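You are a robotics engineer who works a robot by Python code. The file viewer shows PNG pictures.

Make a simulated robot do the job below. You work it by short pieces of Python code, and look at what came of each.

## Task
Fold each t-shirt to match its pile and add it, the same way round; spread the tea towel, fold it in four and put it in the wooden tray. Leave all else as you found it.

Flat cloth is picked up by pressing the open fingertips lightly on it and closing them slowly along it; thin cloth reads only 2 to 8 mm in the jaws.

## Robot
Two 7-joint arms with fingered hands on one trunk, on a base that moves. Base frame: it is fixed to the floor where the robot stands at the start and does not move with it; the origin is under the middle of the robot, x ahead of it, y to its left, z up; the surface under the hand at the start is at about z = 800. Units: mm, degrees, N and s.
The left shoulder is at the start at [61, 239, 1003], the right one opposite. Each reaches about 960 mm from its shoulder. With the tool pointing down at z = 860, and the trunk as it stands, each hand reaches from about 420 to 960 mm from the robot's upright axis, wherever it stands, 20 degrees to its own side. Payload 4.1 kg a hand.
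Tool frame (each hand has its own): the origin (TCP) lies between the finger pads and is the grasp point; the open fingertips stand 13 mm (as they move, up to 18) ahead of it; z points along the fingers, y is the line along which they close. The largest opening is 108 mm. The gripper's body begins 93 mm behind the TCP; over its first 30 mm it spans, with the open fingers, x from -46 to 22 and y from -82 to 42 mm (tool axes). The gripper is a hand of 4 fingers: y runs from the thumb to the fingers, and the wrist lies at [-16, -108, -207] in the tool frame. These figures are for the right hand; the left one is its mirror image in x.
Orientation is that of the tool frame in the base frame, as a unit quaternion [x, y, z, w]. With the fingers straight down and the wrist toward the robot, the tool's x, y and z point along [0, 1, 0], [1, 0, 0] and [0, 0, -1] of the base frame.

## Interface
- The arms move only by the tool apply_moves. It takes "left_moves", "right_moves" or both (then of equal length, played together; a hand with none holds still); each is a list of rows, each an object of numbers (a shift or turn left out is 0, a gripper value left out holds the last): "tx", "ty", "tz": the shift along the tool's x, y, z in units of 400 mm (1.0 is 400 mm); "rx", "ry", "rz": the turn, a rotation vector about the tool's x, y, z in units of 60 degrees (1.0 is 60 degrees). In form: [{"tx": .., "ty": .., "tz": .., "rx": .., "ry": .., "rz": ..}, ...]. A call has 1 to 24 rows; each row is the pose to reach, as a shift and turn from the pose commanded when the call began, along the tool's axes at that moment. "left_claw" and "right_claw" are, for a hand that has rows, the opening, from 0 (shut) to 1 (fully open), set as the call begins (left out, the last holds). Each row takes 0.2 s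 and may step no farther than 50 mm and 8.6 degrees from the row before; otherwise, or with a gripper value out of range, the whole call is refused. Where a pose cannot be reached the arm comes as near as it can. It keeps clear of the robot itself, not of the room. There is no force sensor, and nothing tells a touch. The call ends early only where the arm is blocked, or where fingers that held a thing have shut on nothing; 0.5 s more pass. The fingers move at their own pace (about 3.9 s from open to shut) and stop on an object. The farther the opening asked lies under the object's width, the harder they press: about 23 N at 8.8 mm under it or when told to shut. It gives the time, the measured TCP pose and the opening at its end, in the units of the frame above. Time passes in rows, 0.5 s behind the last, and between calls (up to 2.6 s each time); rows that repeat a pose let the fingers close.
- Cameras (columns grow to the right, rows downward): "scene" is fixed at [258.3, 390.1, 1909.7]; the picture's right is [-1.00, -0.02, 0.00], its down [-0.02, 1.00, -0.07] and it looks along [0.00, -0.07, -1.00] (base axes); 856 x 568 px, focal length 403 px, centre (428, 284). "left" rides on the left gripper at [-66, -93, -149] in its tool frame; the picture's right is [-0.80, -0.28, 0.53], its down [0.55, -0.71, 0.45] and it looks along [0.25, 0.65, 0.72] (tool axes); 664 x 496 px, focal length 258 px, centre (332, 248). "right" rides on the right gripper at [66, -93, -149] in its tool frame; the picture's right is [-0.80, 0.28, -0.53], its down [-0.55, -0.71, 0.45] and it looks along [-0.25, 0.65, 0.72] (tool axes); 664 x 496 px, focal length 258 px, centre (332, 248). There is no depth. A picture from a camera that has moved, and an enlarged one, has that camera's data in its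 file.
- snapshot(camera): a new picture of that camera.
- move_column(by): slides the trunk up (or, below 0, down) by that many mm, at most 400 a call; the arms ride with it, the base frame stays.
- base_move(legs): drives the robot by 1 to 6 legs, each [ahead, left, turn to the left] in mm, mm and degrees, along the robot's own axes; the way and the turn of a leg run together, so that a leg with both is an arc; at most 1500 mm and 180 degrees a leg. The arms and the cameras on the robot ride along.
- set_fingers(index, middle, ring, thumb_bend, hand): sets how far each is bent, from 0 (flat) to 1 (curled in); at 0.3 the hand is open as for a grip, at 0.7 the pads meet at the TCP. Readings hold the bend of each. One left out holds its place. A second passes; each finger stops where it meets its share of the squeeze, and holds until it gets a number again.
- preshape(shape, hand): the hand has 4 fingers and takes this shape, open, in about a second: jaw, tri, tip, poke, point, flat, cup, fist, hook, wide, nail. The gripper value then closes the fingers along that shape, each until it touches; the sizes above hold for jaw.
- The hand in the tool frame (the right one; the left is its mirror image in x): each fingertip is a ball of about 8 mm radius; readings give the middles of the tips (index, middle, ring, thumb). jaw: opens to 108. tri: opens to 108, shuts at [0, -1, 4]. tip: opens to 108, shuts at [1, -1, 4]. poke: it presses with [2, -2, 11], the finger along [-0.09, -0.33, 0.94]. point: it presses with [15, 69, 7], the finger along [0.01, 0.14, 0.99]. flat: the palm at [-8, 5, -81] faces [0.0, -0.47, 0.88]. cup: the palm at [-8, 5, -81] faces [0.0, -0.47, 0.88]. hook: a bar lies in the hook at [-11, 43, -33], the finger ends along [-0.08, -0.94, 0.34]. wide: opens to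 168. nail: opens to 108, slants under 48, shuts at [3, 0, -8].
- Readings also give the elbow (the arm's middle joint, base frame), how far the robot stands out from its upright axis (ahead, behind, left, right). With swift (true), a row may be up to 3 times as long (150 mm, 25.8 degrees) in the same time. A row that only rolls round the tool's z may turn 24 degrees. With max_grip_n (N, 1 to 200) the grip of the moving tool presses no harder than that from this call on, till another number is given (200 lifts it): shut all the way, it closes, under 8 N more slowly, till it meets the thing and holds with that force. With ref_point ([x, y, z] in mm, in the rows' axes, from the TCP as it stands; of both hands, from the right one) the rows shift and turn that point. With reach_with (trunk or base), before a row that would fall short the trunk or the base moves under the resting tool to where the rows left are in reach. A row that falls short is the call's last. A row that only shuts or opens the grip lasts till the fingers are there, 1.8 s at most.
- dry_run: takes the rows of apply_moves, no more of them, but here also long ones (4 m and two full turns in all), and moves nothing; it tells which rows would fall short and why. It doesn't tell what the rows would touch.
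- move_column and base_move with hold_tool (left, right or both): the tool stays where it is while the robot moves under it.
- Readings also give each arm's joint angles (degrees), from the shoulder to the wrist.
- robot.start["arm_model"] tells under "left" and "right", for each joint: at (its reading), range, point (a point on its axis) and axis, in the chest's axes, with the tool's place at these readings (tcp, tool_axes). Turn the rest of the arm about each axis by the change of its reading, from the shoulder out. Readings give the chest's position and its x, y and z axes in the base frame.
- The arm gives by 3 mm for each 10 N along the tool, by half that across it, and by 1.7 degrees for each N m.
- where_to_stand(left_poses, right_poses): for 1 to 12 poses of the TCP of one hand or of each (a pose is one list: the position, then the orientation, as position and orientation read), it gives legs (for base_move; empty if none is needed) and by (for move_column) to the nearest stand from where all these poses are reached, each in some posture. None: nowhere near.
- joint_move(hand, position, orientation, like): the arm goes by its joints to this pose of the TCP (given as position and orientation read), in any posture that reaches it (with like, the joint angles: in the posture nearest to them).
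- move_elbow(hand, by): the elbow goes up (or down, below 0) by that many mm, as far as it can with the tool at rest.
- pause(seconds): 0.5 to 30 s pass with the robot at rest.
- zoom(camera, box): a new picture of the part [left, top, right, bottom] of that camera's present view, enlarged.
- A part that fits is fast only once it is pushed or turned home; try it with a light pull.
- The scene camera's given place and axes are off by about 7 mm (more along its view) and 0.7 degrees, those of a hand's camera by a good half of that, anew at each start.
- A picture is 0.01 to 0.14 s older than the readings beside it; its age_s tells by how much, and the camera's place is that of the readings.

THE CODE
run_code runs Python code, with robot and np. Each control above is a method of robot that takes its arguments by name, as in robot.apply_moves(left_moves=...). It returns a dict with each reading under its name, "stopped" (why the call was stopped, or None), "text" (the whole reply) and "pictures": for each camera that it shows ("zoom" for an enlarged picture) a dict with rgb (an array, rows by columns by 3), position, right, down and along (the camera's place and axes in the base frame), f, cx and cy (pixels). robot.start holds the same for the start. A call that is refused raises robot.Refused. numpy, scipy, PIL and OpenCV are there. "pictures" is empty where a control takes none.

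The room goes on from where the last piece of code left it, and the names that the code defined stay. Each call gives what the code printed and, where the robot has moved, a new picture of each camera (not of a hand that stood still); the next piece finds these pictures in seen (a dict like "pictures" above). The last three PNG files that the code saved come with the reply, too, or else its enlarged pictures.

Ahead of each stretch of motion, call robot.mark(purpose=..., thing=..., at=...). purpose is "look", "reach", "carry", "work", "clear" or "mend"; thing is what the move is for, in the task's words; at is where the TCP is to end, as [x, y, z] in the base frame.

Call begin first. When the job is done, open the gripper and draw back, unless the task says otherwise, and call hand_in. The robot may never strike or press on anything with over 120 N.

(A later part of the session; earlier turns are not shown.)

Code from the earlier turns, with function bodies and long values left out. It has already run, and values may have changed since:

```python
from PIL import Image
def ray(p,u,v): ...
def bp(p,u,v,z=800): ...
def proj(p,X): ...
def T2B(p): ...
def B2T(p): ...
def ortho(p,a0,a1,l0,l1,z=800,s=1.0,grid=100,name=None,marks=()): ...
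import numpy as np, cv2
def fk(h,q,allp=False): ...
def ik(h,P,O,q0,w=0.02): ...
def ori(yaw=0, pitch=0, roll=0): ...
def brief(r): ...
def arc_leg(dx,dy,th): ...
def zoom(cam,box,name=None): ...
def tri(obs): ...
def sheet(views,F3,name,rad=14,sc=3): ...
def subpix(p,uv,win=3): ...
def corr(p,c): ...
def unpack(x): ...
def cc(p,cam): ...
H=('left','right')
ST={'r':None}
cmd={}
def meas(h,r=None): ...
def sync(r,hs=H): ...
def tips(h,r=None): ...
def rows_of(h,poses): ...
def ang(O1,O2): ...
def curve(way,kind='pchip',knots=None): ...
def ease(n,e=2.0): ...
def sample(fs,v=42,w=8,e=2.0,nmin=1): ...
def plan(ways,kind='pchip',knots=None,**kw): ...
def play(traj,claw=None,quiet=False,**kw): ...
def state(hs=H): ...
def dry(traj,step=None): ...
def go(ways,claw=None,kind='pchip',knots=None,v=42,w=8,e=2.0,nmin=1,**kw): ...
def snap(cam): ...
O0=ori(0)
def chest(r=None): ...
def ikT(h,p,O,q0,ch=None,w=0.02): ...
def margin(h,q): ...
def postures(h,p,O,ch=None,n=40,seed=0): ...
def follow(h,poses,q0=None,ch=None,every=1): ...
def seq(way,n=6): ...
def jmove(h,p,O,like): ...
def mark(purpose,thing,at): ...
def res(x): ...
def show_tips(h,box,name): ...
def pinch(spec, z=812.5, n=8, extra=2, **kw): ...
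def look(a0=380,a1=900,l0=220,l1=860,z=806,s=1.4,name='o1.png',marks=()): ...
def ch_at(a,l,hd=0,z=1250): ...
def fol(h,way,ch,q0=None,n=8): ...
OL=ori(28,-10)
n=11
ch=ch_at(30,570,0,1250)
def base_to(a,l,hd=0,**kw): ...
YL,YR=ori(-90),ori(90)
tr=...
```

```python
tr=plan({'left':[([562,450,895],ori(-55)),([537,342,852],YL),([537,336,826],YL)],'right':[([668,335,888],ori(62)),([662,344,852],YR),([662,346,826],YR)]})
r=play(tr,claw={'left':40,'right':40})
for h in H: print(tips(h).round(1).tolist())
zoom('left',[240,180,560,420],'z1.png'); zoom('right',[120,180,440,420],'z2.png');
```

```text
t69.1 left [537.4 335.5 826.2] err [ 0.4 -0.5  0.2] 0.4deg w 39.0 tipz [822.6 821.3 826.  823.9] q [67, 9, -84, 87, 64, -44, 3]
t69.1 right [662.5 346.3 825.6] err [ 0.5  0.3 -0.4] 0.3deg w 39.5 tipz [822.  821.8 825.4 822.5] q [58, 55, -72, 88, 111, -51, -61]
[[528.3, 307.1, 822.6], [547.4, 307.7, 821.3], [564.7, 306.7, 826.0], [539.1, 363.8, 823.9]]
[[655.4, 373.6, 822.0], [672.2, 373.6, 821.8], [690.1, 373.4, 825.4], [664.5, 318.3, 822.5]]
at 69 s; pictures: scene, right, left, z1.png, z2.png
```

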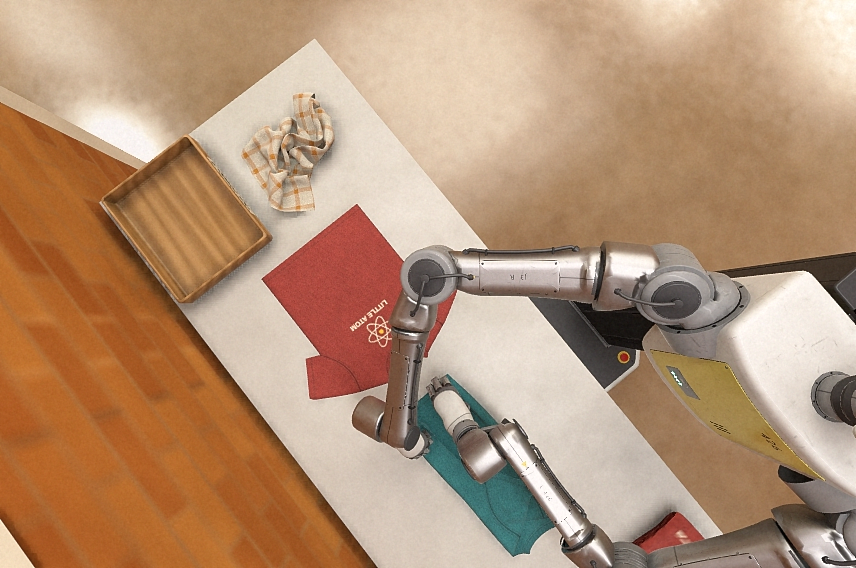

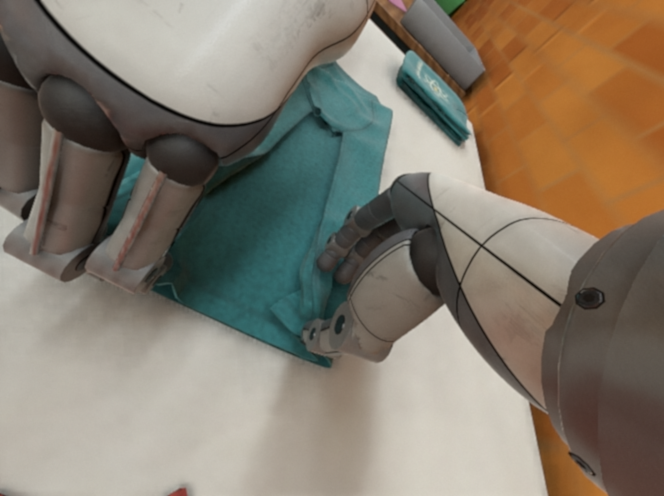

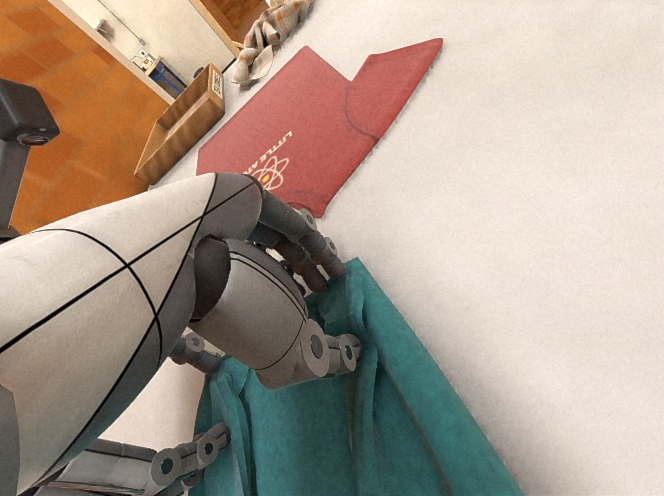

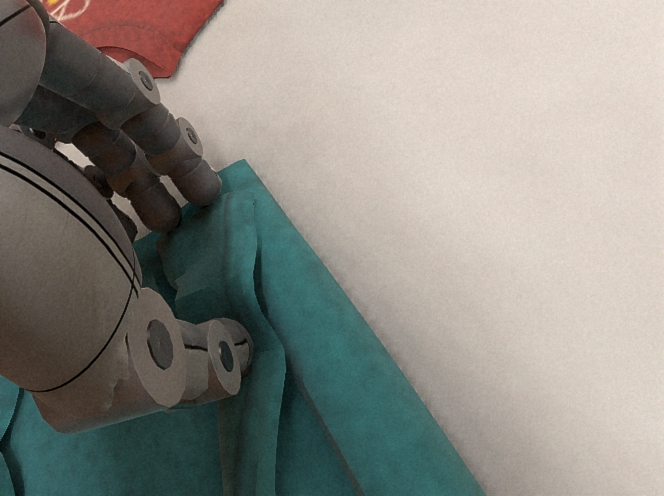

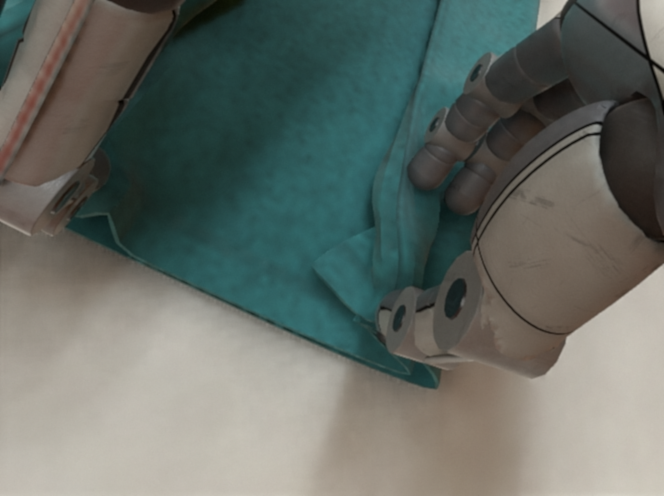

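```python
mark('work','teal t-shirt',[537,354,812])
go({'left':[([537,337,812.5],YL)],'right':[([662,347,812.5],YR)]},v=7)
r=pinch({'left':(0,17),'right':(0,22)},z=812.5,n=6,extra=3)
for h in H: print(r[h+'_fingertips'],tips(h).round(1).tolist())
mark('work','teal t-shirt',[530,385,885])
go({'left':[([535,360,845],ori(-90,1)),([529,385,885],ori(-90,3))],'right':[([662,373,845],YR),([662,395,885],ori(90,-2))]},v=25)
look();zoom('left',[240,180,660,495],'z1.png'); zoom('right',[0,160,440,490],'z2.png');
```

```text
t70.0 left [536.7 335.8 817.1] err [-0.3 -1.2  4.6] 0.4deg w 40.0 tipz [813.6 814.1 817.2 814.7] q [66, 9, -84, 86, 64, -43, 2]
t70.0 right [662.4 346.6 816.5] err [ 0.4 -0.4  4. ] 0.2deg w 39.8 tipz [812.7 812.5 816.3 813.6] q [57, 54, -72, 86, 110, -51, -62]
t72.3 left [537.8 353.2 817. ] err [ 0.8 -0.8  4.5] 0.4deg w 1.8 tipz [812.6 813.3 817.3 813.8] q [66, 11, -84, 89, 63, -43, 2]
t72.3 right [663.2 369.5 816.6] err [1.2 0.5 4.1] 0.2deg w 3.4 tipz [812.5 811.3 815.9 813.5] q [59, 53, -74, 87, 109, -49, -59]
[[-14.0, 5.3, 4.3], [9.8, 10.1, 3.7], [27.0, 3.3, -0.2], [-1.0, -10.3, 3.2]] [[523.8, 347.8, 812.6], [547.7, 343.1, 813.3], [564.8, 350.0, 817.3], [536.8, 363.5, 813.8]]
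[[10.1, 2.6, 4.1], [-9.5, 2.9, 5.3], [-27.7, 1.0, 0.7], [-0.6, -18.0, 3.1]] [[653.1, 372.1, 812.5], [672.7, 372.4, 811.3], [690.9, 370.5, 815.9], [663.8, 351.5, 813.5]]
t73.8 left [529.3 384.4 884.8] err [ 0.3 -0.6 -0.2] 0.2deg w 0.8 tipz [880.8 882.3 884.7 880.2] q [68, 20, -81, 102, 63, -45, 7]
t73.8 right [662.4 394.8 884.6] err [ 0.4 -0.2 -0.4] 0.2deg w 0.0 tipz [880.6 877.9 883.9 882. ] q [66, 56, -75, 96, 107, -50, -48]
at 74 s; pictures: scene, right, left, o1.png, z1.png, z2.png
```

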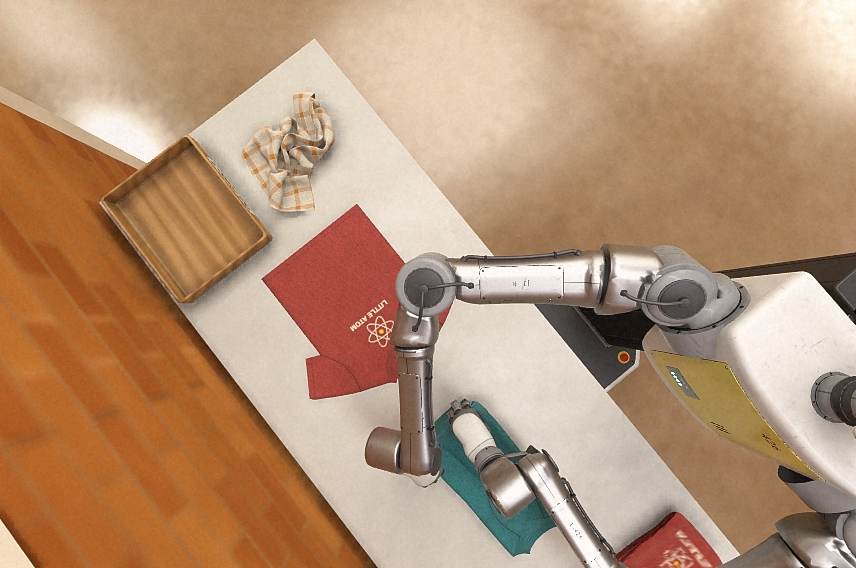

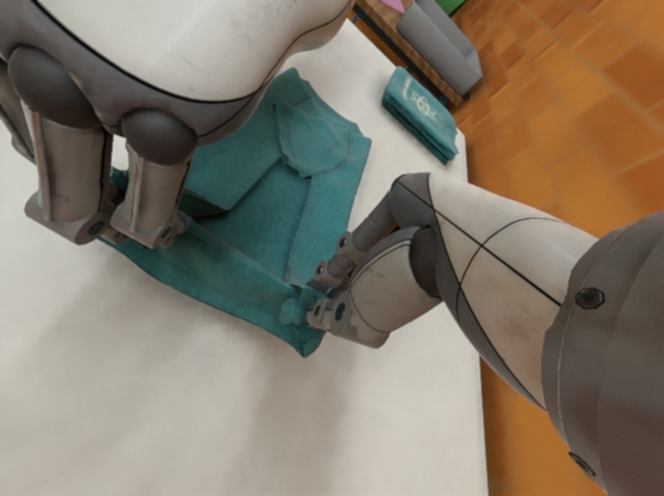

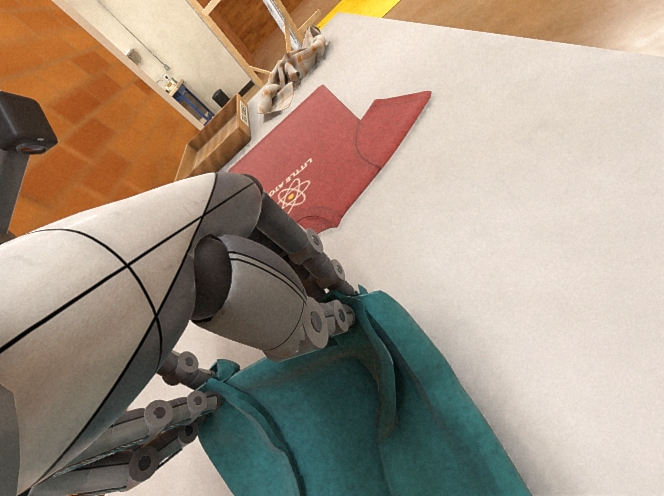

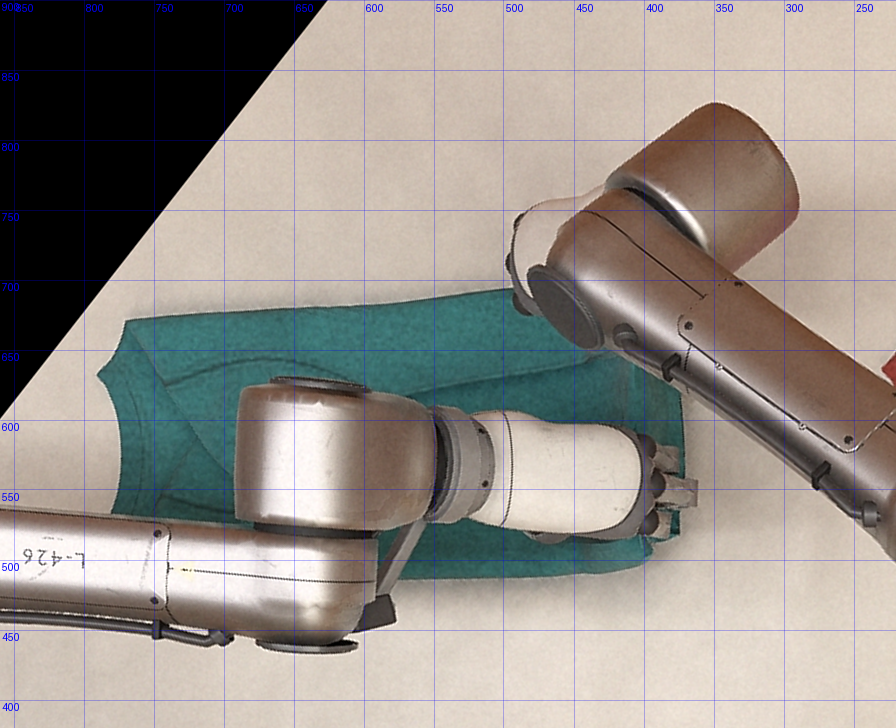

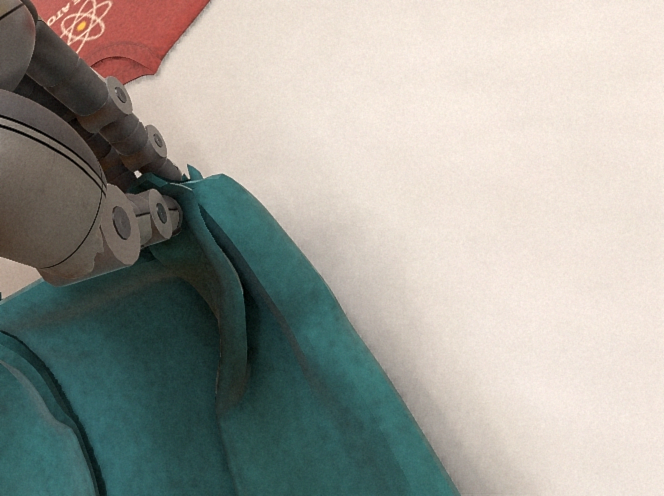

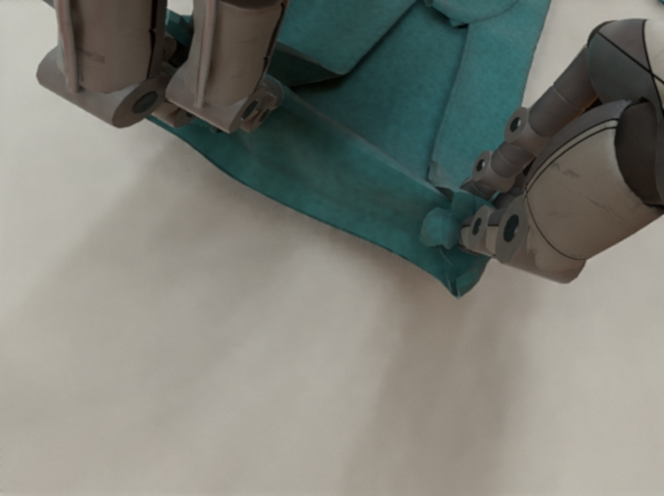

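```python
mark('work','teal t-shirt',[516,730,848])
wl=[];wr=[]
for th in (45,70,90,112,135,155,172):
    s=(th-25)/147; l=548-183*np.cos(np.radians(th)); z=826+155*np.sin(np.radians(th))
    wl.append(([529-13*s,l,z],ori(-90,3+22*s))); wr.append(([662-12*s,l+6*(1-s)-3*s,z],ori(90,-2-23*s)))
tr=plan({'left':wl,'right':wr},kind='spline',v=34); d=dry(tr)
if 'every row' in d['text']:
    r=play(tr); look();zoom('left',[240,180,660,495],'z1.png'); zoom('right',[0,160,440,490],'z2.png')
```

```text
every row is in reach
left fingertips at the last pose, as now bent (base frame): [[-70.0, 878.0, 846.0], [-57.0, 890.0, 848.0], [-48.0, 906.0, 848.0], [-75.0, 894.0, 841.0]]
right fingertips at the last pose, as now bent (base frame): [[29.0, 969.0, 843.0], [42.0, 981.0, 840.0], [56.0, 993.0, 846.0], [45.0, 962.0, 851.0]]
t78.0 left [516.3 728.7 846.8] err [ 0.3 -0.5 -0.8] 0.3deg w 0.0 tipz [844.9 847.6 847.2 841.1] q [36, 63, -56, 112, 122, -40, -71]
t78.0 right [650.6 727.  847.3] err [ 0.6  0.8 -0.3] 0.2deg w 0.0 tipz [843.1 840.  846.3 851.3] q [83, 4, -89, 61, 91, -60, -17]
at 78 s; pictures: scene, right, left, o1.png, z1.png, z2.png
```

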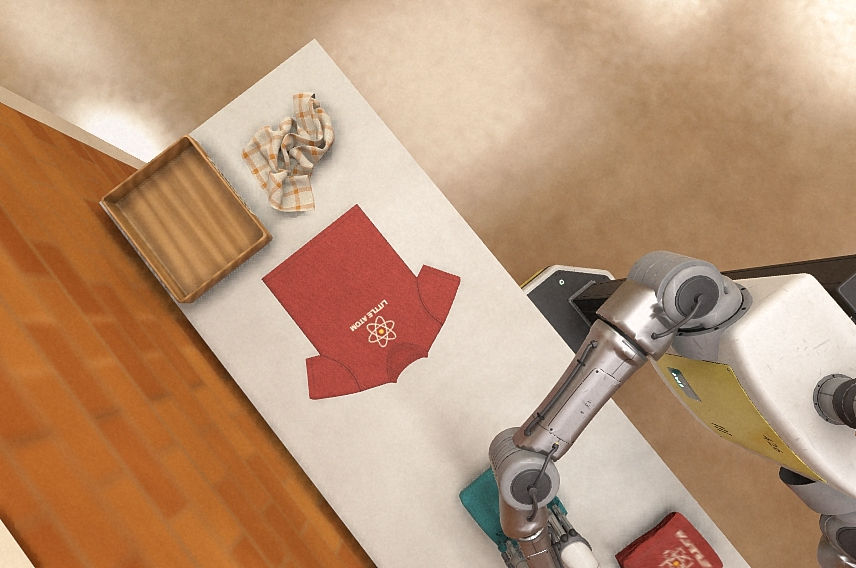

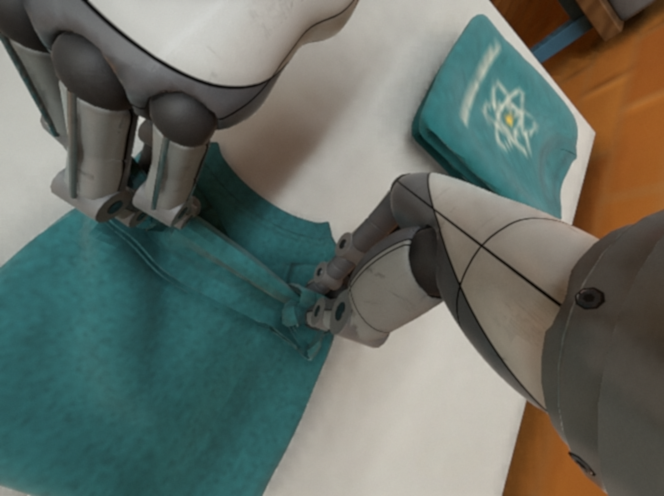

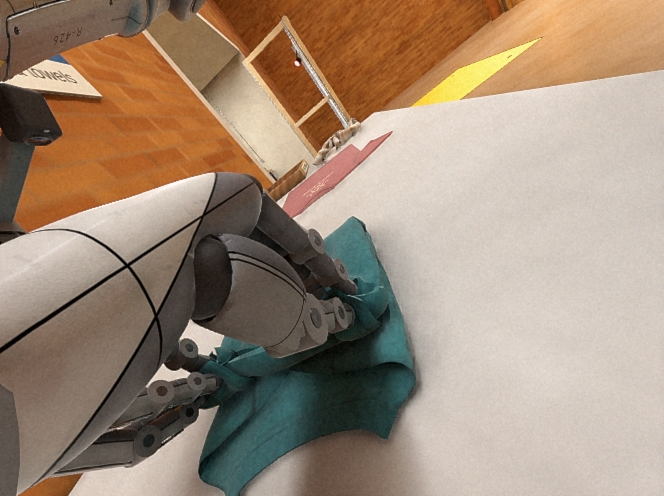

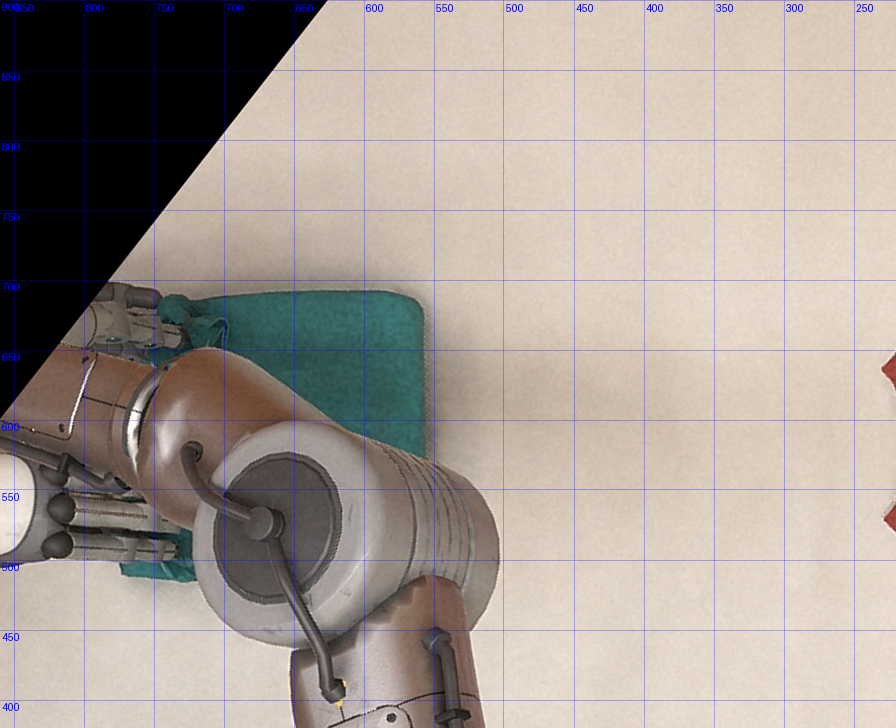

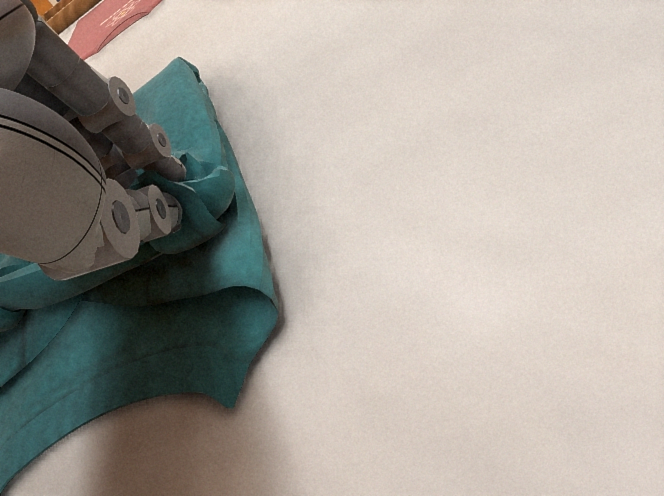

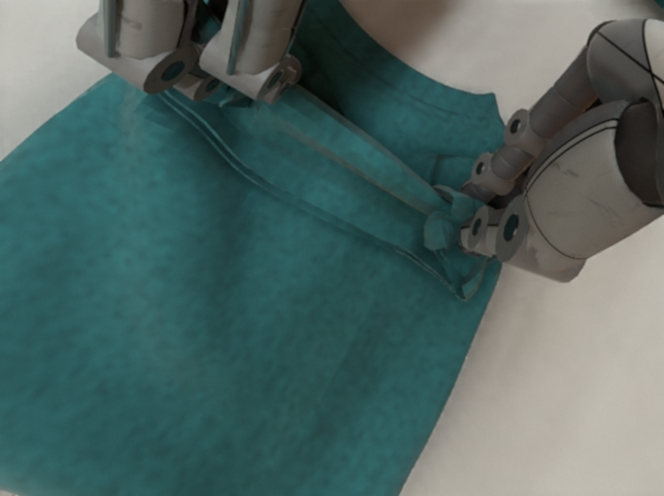

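```python
mark('clear','teal t-shirt',[520,840,900])
pre={'left':[(np.array([516,728,846.-k]),ori(-90,25-2*k)) for k in (0,1,2)],'right':[(np.array([648,726,847.-k]),ori(90,-25+2*k)) for k in (0,1,2)]}
sv=dict(cmd)
for h in H: cmd[h]=pre[h][-1]
t=plan({'left':[([518,745,838],ori(-90,0)),([520,785,835],ori(-90,-4)),([522,825,835],ori(-90,-4)),([520,835,885],ori(-85,0))],'right':[([646,743,838],ori(90,0)),([644,783,835],ori(90,4)),([642,823,835],ori(90,4)),([660,815,890],ori(85,0))]},knots=[0,60,100,140,190],v=20,w=6,e=2)
cmd.update(sv)
tr={h:pre[h]+t[h] for h in H}; d=dry(tr)
if 'every row' in d['text']:
    r=play(tr,claw={'left':44,'right':44})
    look();zoom('left',[240,100,660,415],'z1.png'); zoom('right',[0,160,440,490],'z2.png');
```

```text
every row is in reach
left fingertips at the last pose, as now bent (base frame): [[-136.0, 961.0, 878.0], [-121.0, 974.0, 880.0], [-114.0, 992.0, 884.0], [-140.0, 979.0, 881.0]]
right fingertips at the last pose, as now bent (base frame): [[-21.0, 1045.0, 886.0], [-8.0, 1057.0, 884.0], [8.0, 1066.0, 889.0], [-4.0, 1035.0, 886.0]]
t82.4 left [520.  835.7 884.3] err [ 0.   0.7 -0.7] 0.3deg w 44.5 tipz [879.8 880.9 883.6 880.8] q [51, 78, -71, 122, 100, -41, -42]
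t82.4 right [661.1 815.  889.6] err [ 1.1 -0.  -0.4] 0.3deg w 43.4 tipz [884.3 886.  889.6 886.1] q [80, 6, -81, 65, 90, -43, -15]
at 82 s; pictures: scene, right, left, o1.png, z1.png, z2.png
```

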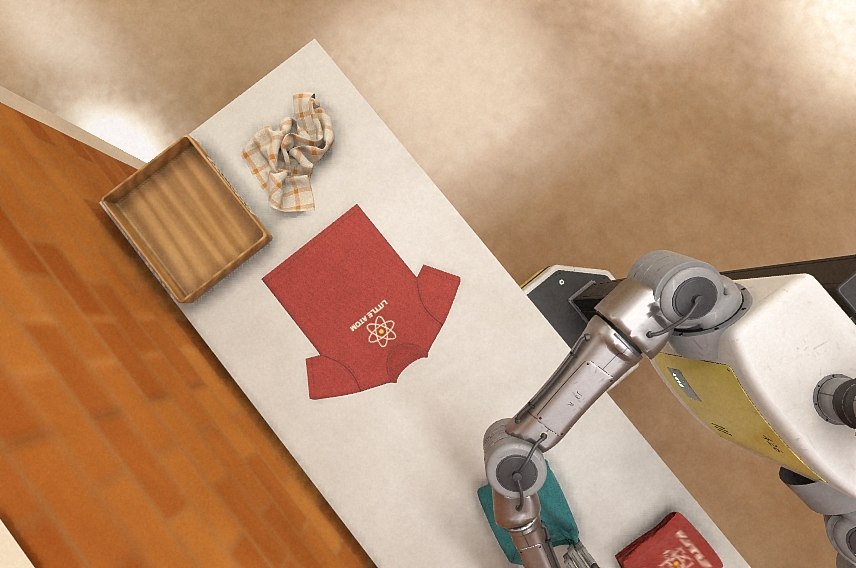

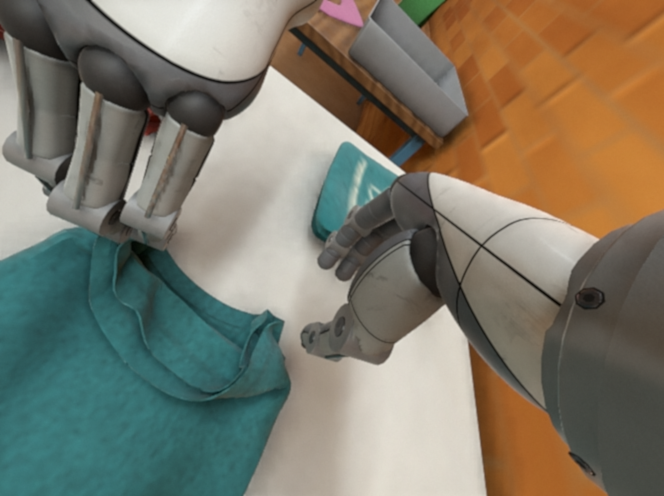

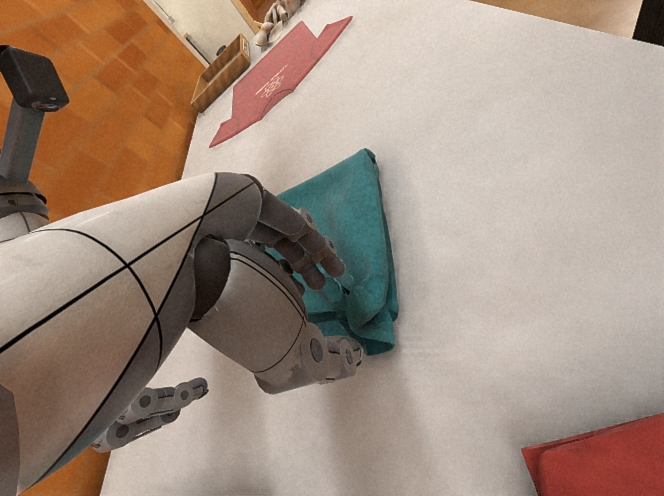

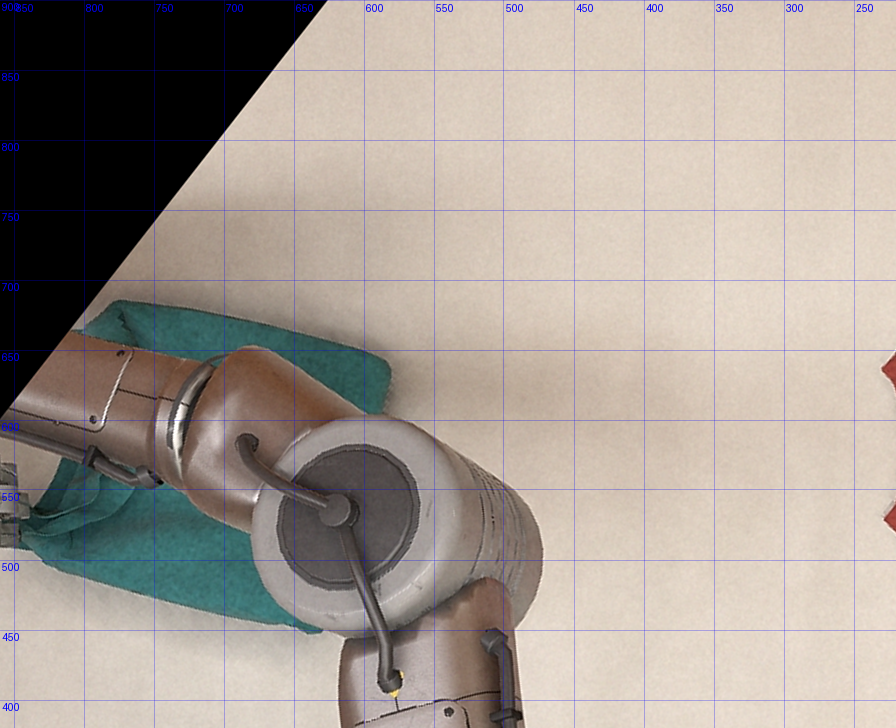

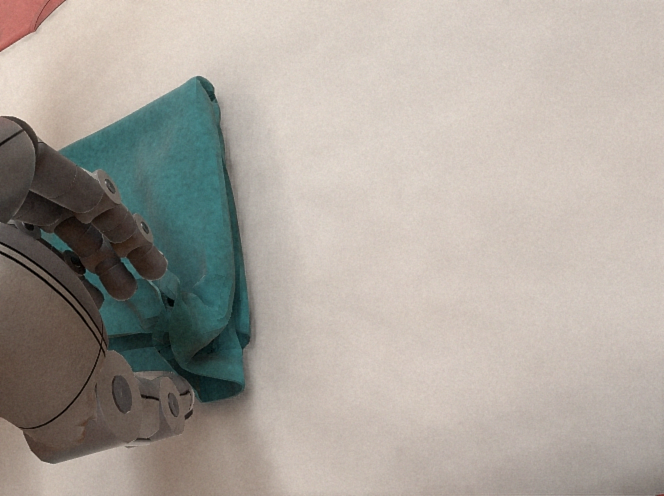

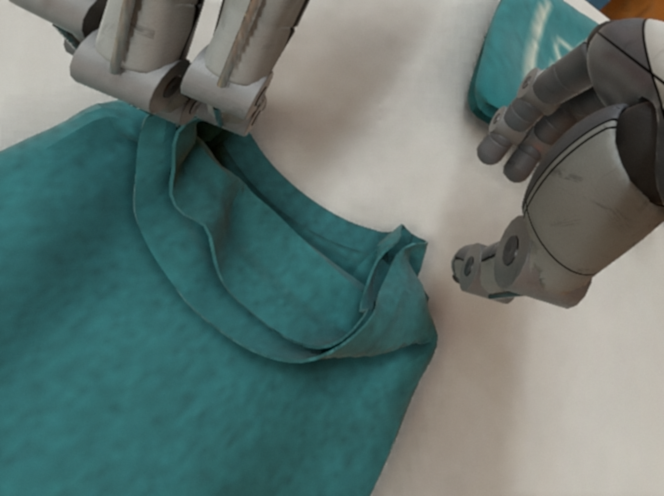

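```python
pr=cc(seen['right'],'r'); pl=cc(seen['left'],'l'); ps=cc(seen['scene'],'s')
a=ortho(pr,420,720,560,880,z=828,s=2.2,grid=50); b=ortho(pl,420,720,560,880,z=828,s=2.2,grid=50)
Image.fromarray(np.hstack([np.array(a),np.array(b)])).save('o2.png')
zs=cc(zoom('scene',[470,455,600,568],'z1.png'),'s')
```

```text
at 82 s; pictures: o2.png, z1.png
```

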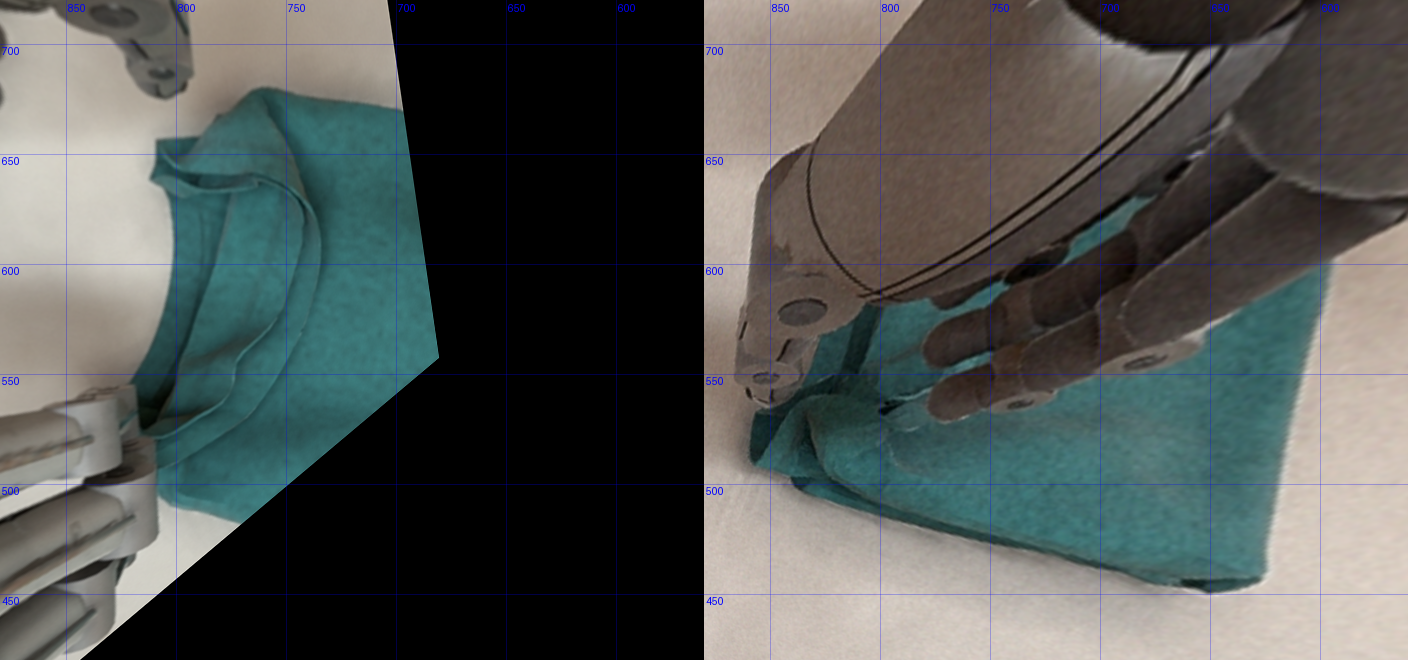

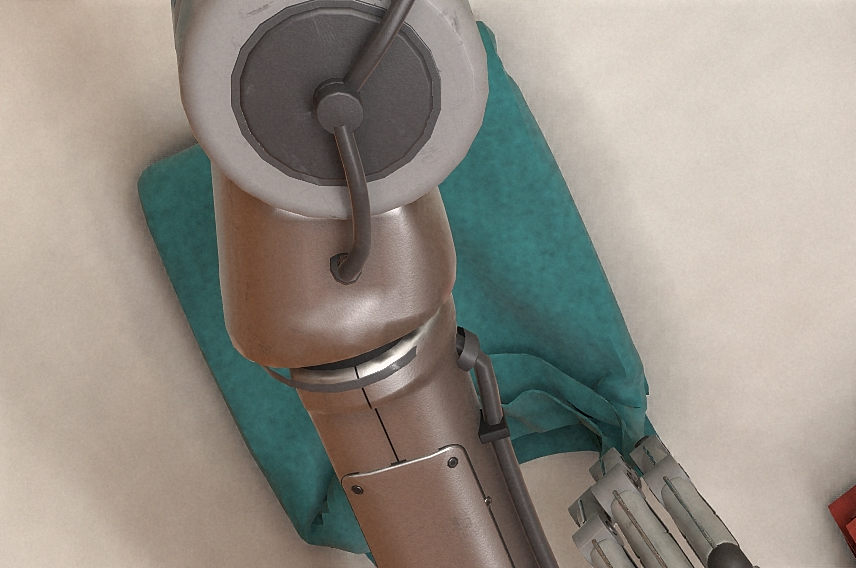

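```python
mark('reach','teal t-shirt',[563,690,820])
tr=plan({'left':[([545,770,900],ori(-95)),([563,695,875],ori(-104)),([563,690,821],ori(-104))],'right':[([680,680,930],ori(65)),([665,520,935],ori(30)),([650,460,925],ori(15))]},knots=[0,1,2,2.8],nmin=13)
c0=np.array([563,690,821.]); c1=np.array([510,640,821.])
rot=[(c0+(c1-c0)*s,ori(-104+104*s)) for s in ease(17)]
d=dry({'left':tr['left']+rot,'right':tr['right']+[tr['right'][-1]]*17})
if 'every row' in d['text']:
    r=play(tr,claw={'left':108,'right':50}); print(tips('left').round())
    look(a0=350,a1=750,l0=480,l1=880,z=820,s=2);zoom('left',[240,100,660,415],'z1.png')
```

```text
every row is in reach
left fingertips at the last pose, as now bent (base frame): [[10.0, 830.0, 817.0], [-2.0, 844.0, 816.0], [-13.0, 859.0, 819.0], [-43.0, 801.0, 818.0]]
right fingertips at the last pose, as now bent (base frame): [[216.0, 799.0, 920.0], [231.0, 789.0, 921.0], [245.0, 778.0, 925.0], [190.0, 744.0, 922.0]]
t86.3 left [563.2 688.6 821. ] err [ 0.2 -1.4  0. ] 0.2deg w 105.8 tipz [817.3 817.5 821.6 818.9] q [57, 51, -76, 106, 98, -49, -51]
t86.3 right [650.4 460.2 924.6] err [ 0.4  0.2 -0.4] 0.2deg w 48.6 tipz [919.7 920.2 924.5 922. ] q [60, 52, -78, 119, 32, -67, 77]
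[[539. 630. 817.]
 [559. 627. 817.]
 [575. 622. 822.]
 [585. 746. 819.]]
at 86 s; pictures: scene, right, left, o1.png, z1.png
```

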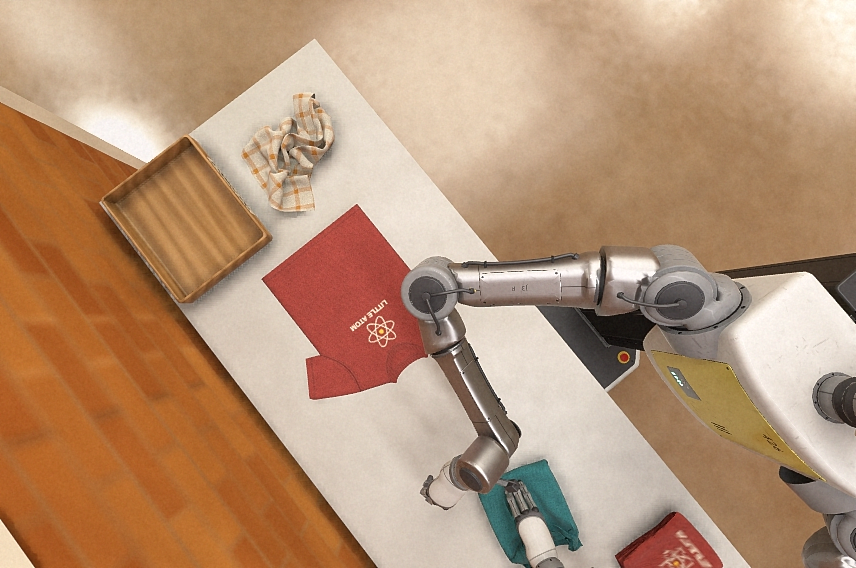

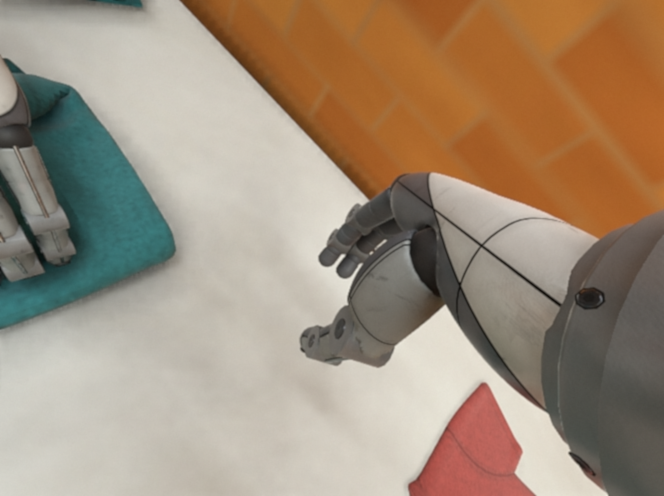

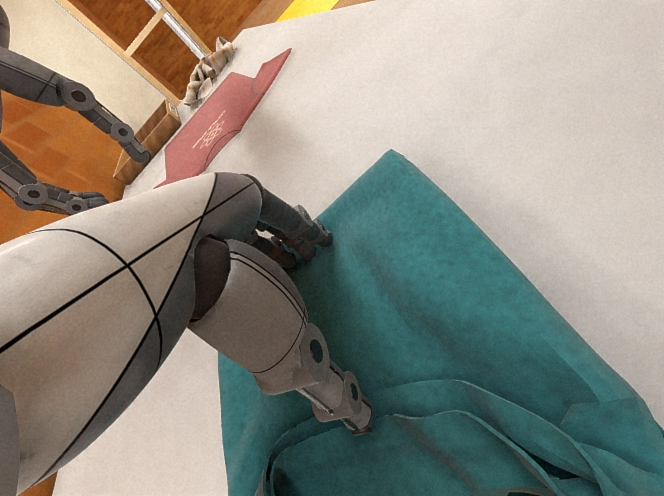

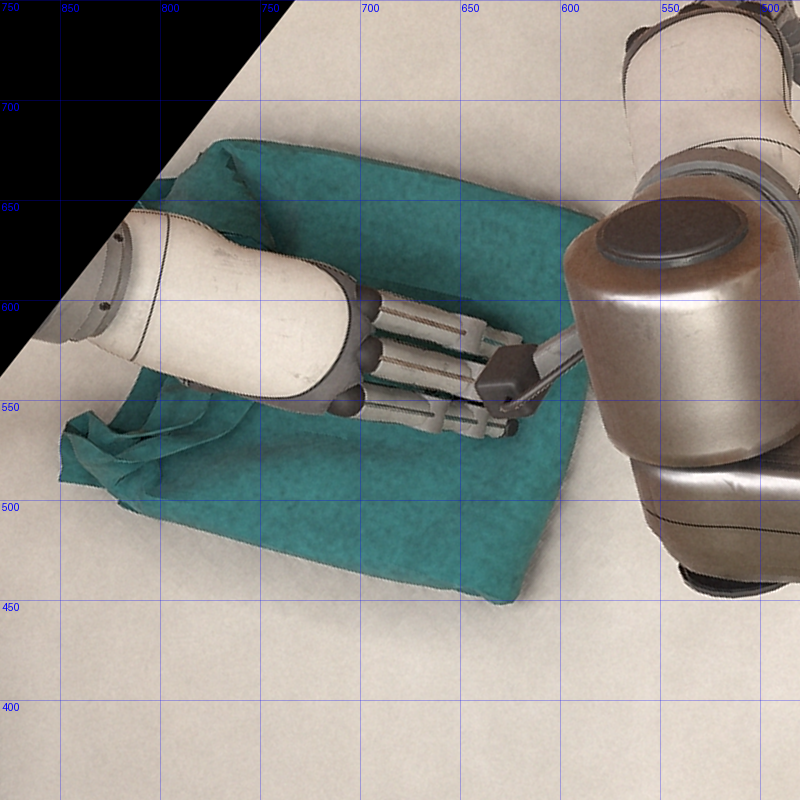

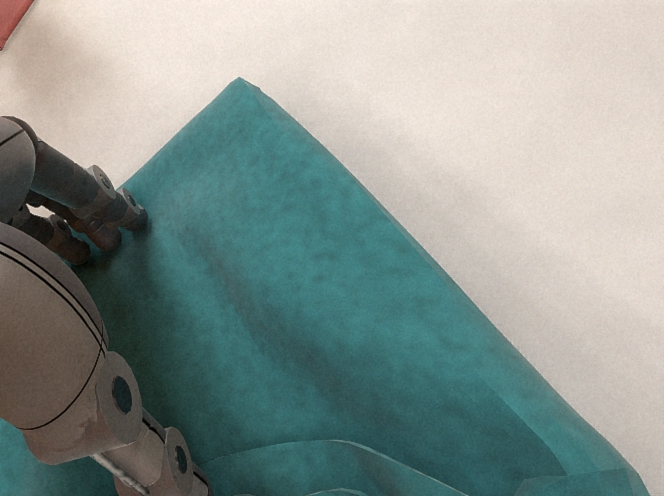

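```python
mark('carry','teal t-shirt',[520,640,819])
c0=np.array([563,690,819.]); c1=np.array([520,640,819.])
rot=[(c0+(c1-c0)*s,ori(-104+104*s)) for s in ease(17)]
r=play({'left':rot})
look(a0=330,a1=730,l0=440,l1=840,z=820,s=2);zoom('left',[240,100,660,415],'z1.png');
```

```text
t90.2 left [520.7 638.3 820.2] err [ 0.7 -1.7  1.2] 0.3deg w 101.1 tipz [814.5 815.8 820.7 817. ] q [24, 28, -63, 122, -2, -94, 73]
at 91 s; pictures: scene, left, o1.png, z1.png
```

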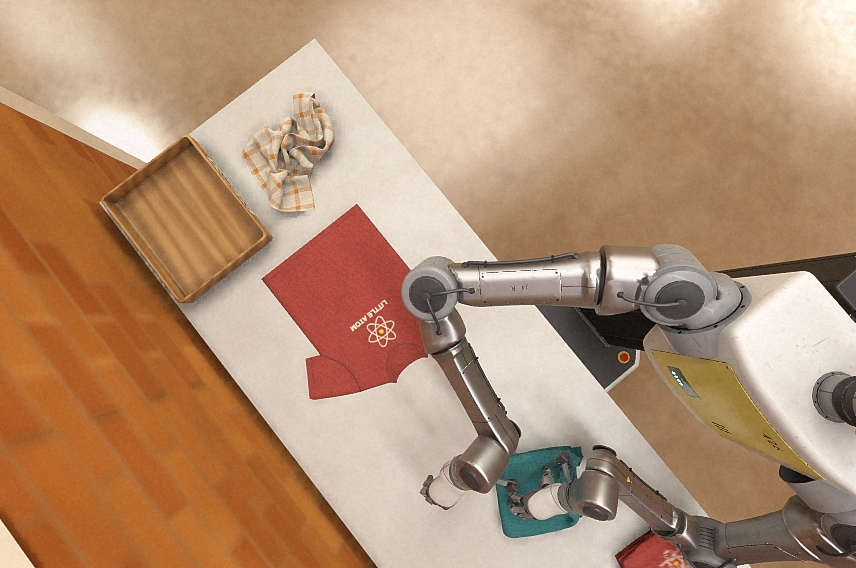

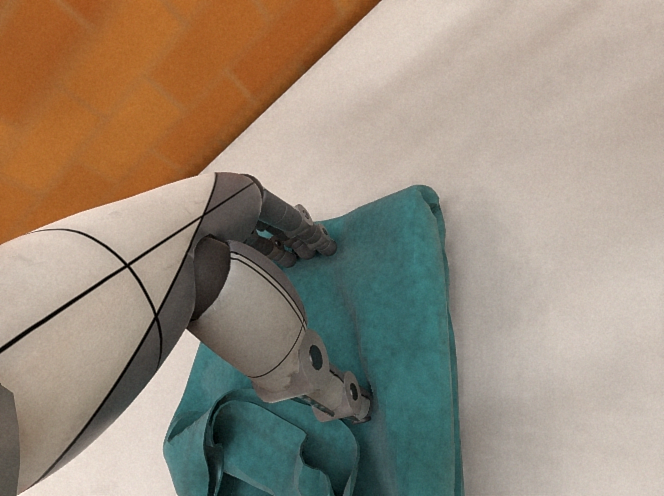

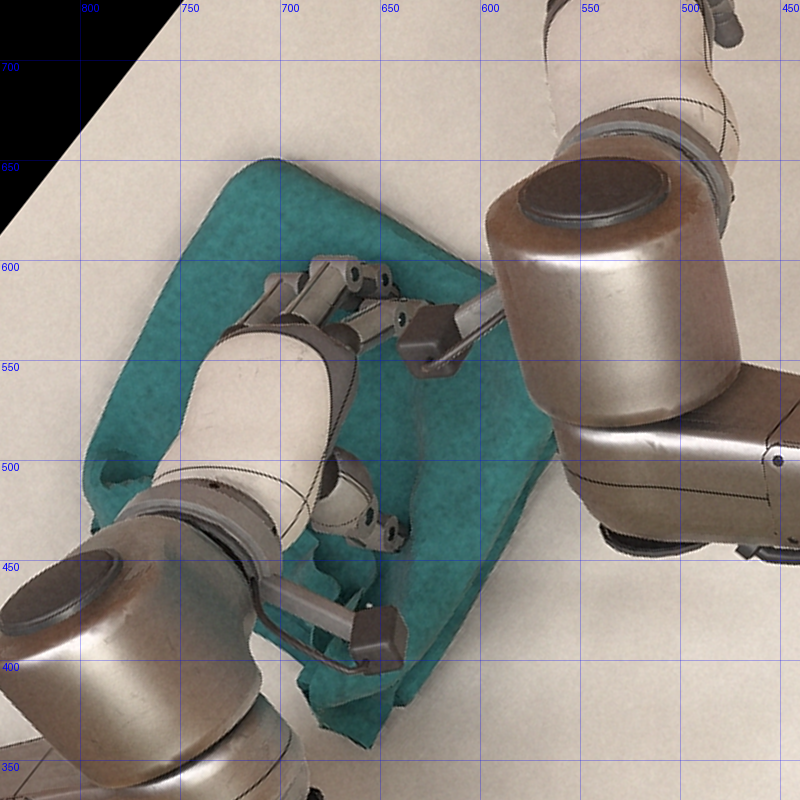

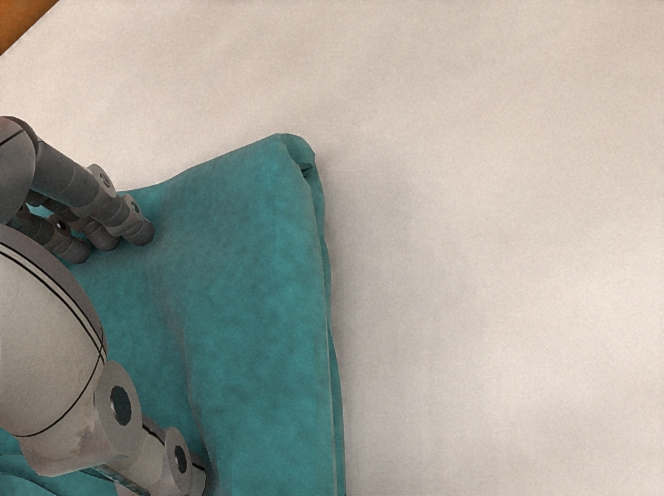

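```python
def pairpose(c,yaw,half,z,pitch=0,toe=8,roll=8):
    n=np.array([np.cos(np.radians(yaw)),np.sin(np.radians(yaw))]); e=np.array([-n[1],n[0]]); c=np.array(c,float)
    return {'left':(np.r_[c+e*half,z],ori(yaw-toe,pitch,-roll)),'right':(np.r_[c-e*half,z],ori(yaw+toe,pitch,roll))}
mark('reach','teal t-shirt',[632,678,875])
pp=pairpose([602,624],-29,62,875)
tr=plan({'left':[([521,641,855],O0),([570,685,880],ori(-15,0,-4)),pp['left']],'right':[([645,465,922],ori(12)),([610,520,900],ori(-5,0,4)),pp['right']]},knots=[0,1,2.2,3.5],nmin=13)
d=dry(tr)
if 'every row' in d['text']:
    r=play(tr,claw={'left':38,'right':38})
    a=ortho(snap('right'),480,720,480,760,z=816,s=2.5,grid=50); b=ortho(snap('left'),480,720,480,760,z=816,s=2.5,grid=50)
    Image.fromarray(np.hstack([np.array(a),np.array(b)])).save('o2.png')
    look(a0=330,a1=730,l0=440,l1=840,z=816,s=2)
```

```text
every row is in reach
left fingertips at the last pose, as now bent (base frame): [[105.0, 918.0, 870.0], [113.0, 938.0, 869.0], [112.0, 956.0, 871.0], [-6.0, 929.0, 870.0]]
right fingertips at the last pose, as now bent (base frame): [[103.0, 823.0, 871.0], [109.0, 806.0, 869.0], [115.0, 789.0, 871.0], [45.0, 791.0, 871.0]]
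t94.4 left [632.4 677.8 874.8] err [ 0.4 -0.4 -0.2] 0.2deg w 38.0 tipz [872.4 869.3 870.5 870.9] q [38, 44, -51, 113, 46, -61, 31]
t94.4 right [572.1 569.7 874.3] err [ 0.2 -0.1 -0.7] 0.2deg w 39.3 tipz [871.8 869.  870.2 871.2] q [52, 28, -79, 118, 18, -103, 118]
at 94 s; pictures: scene, right, left, o2.png, o1.png
```

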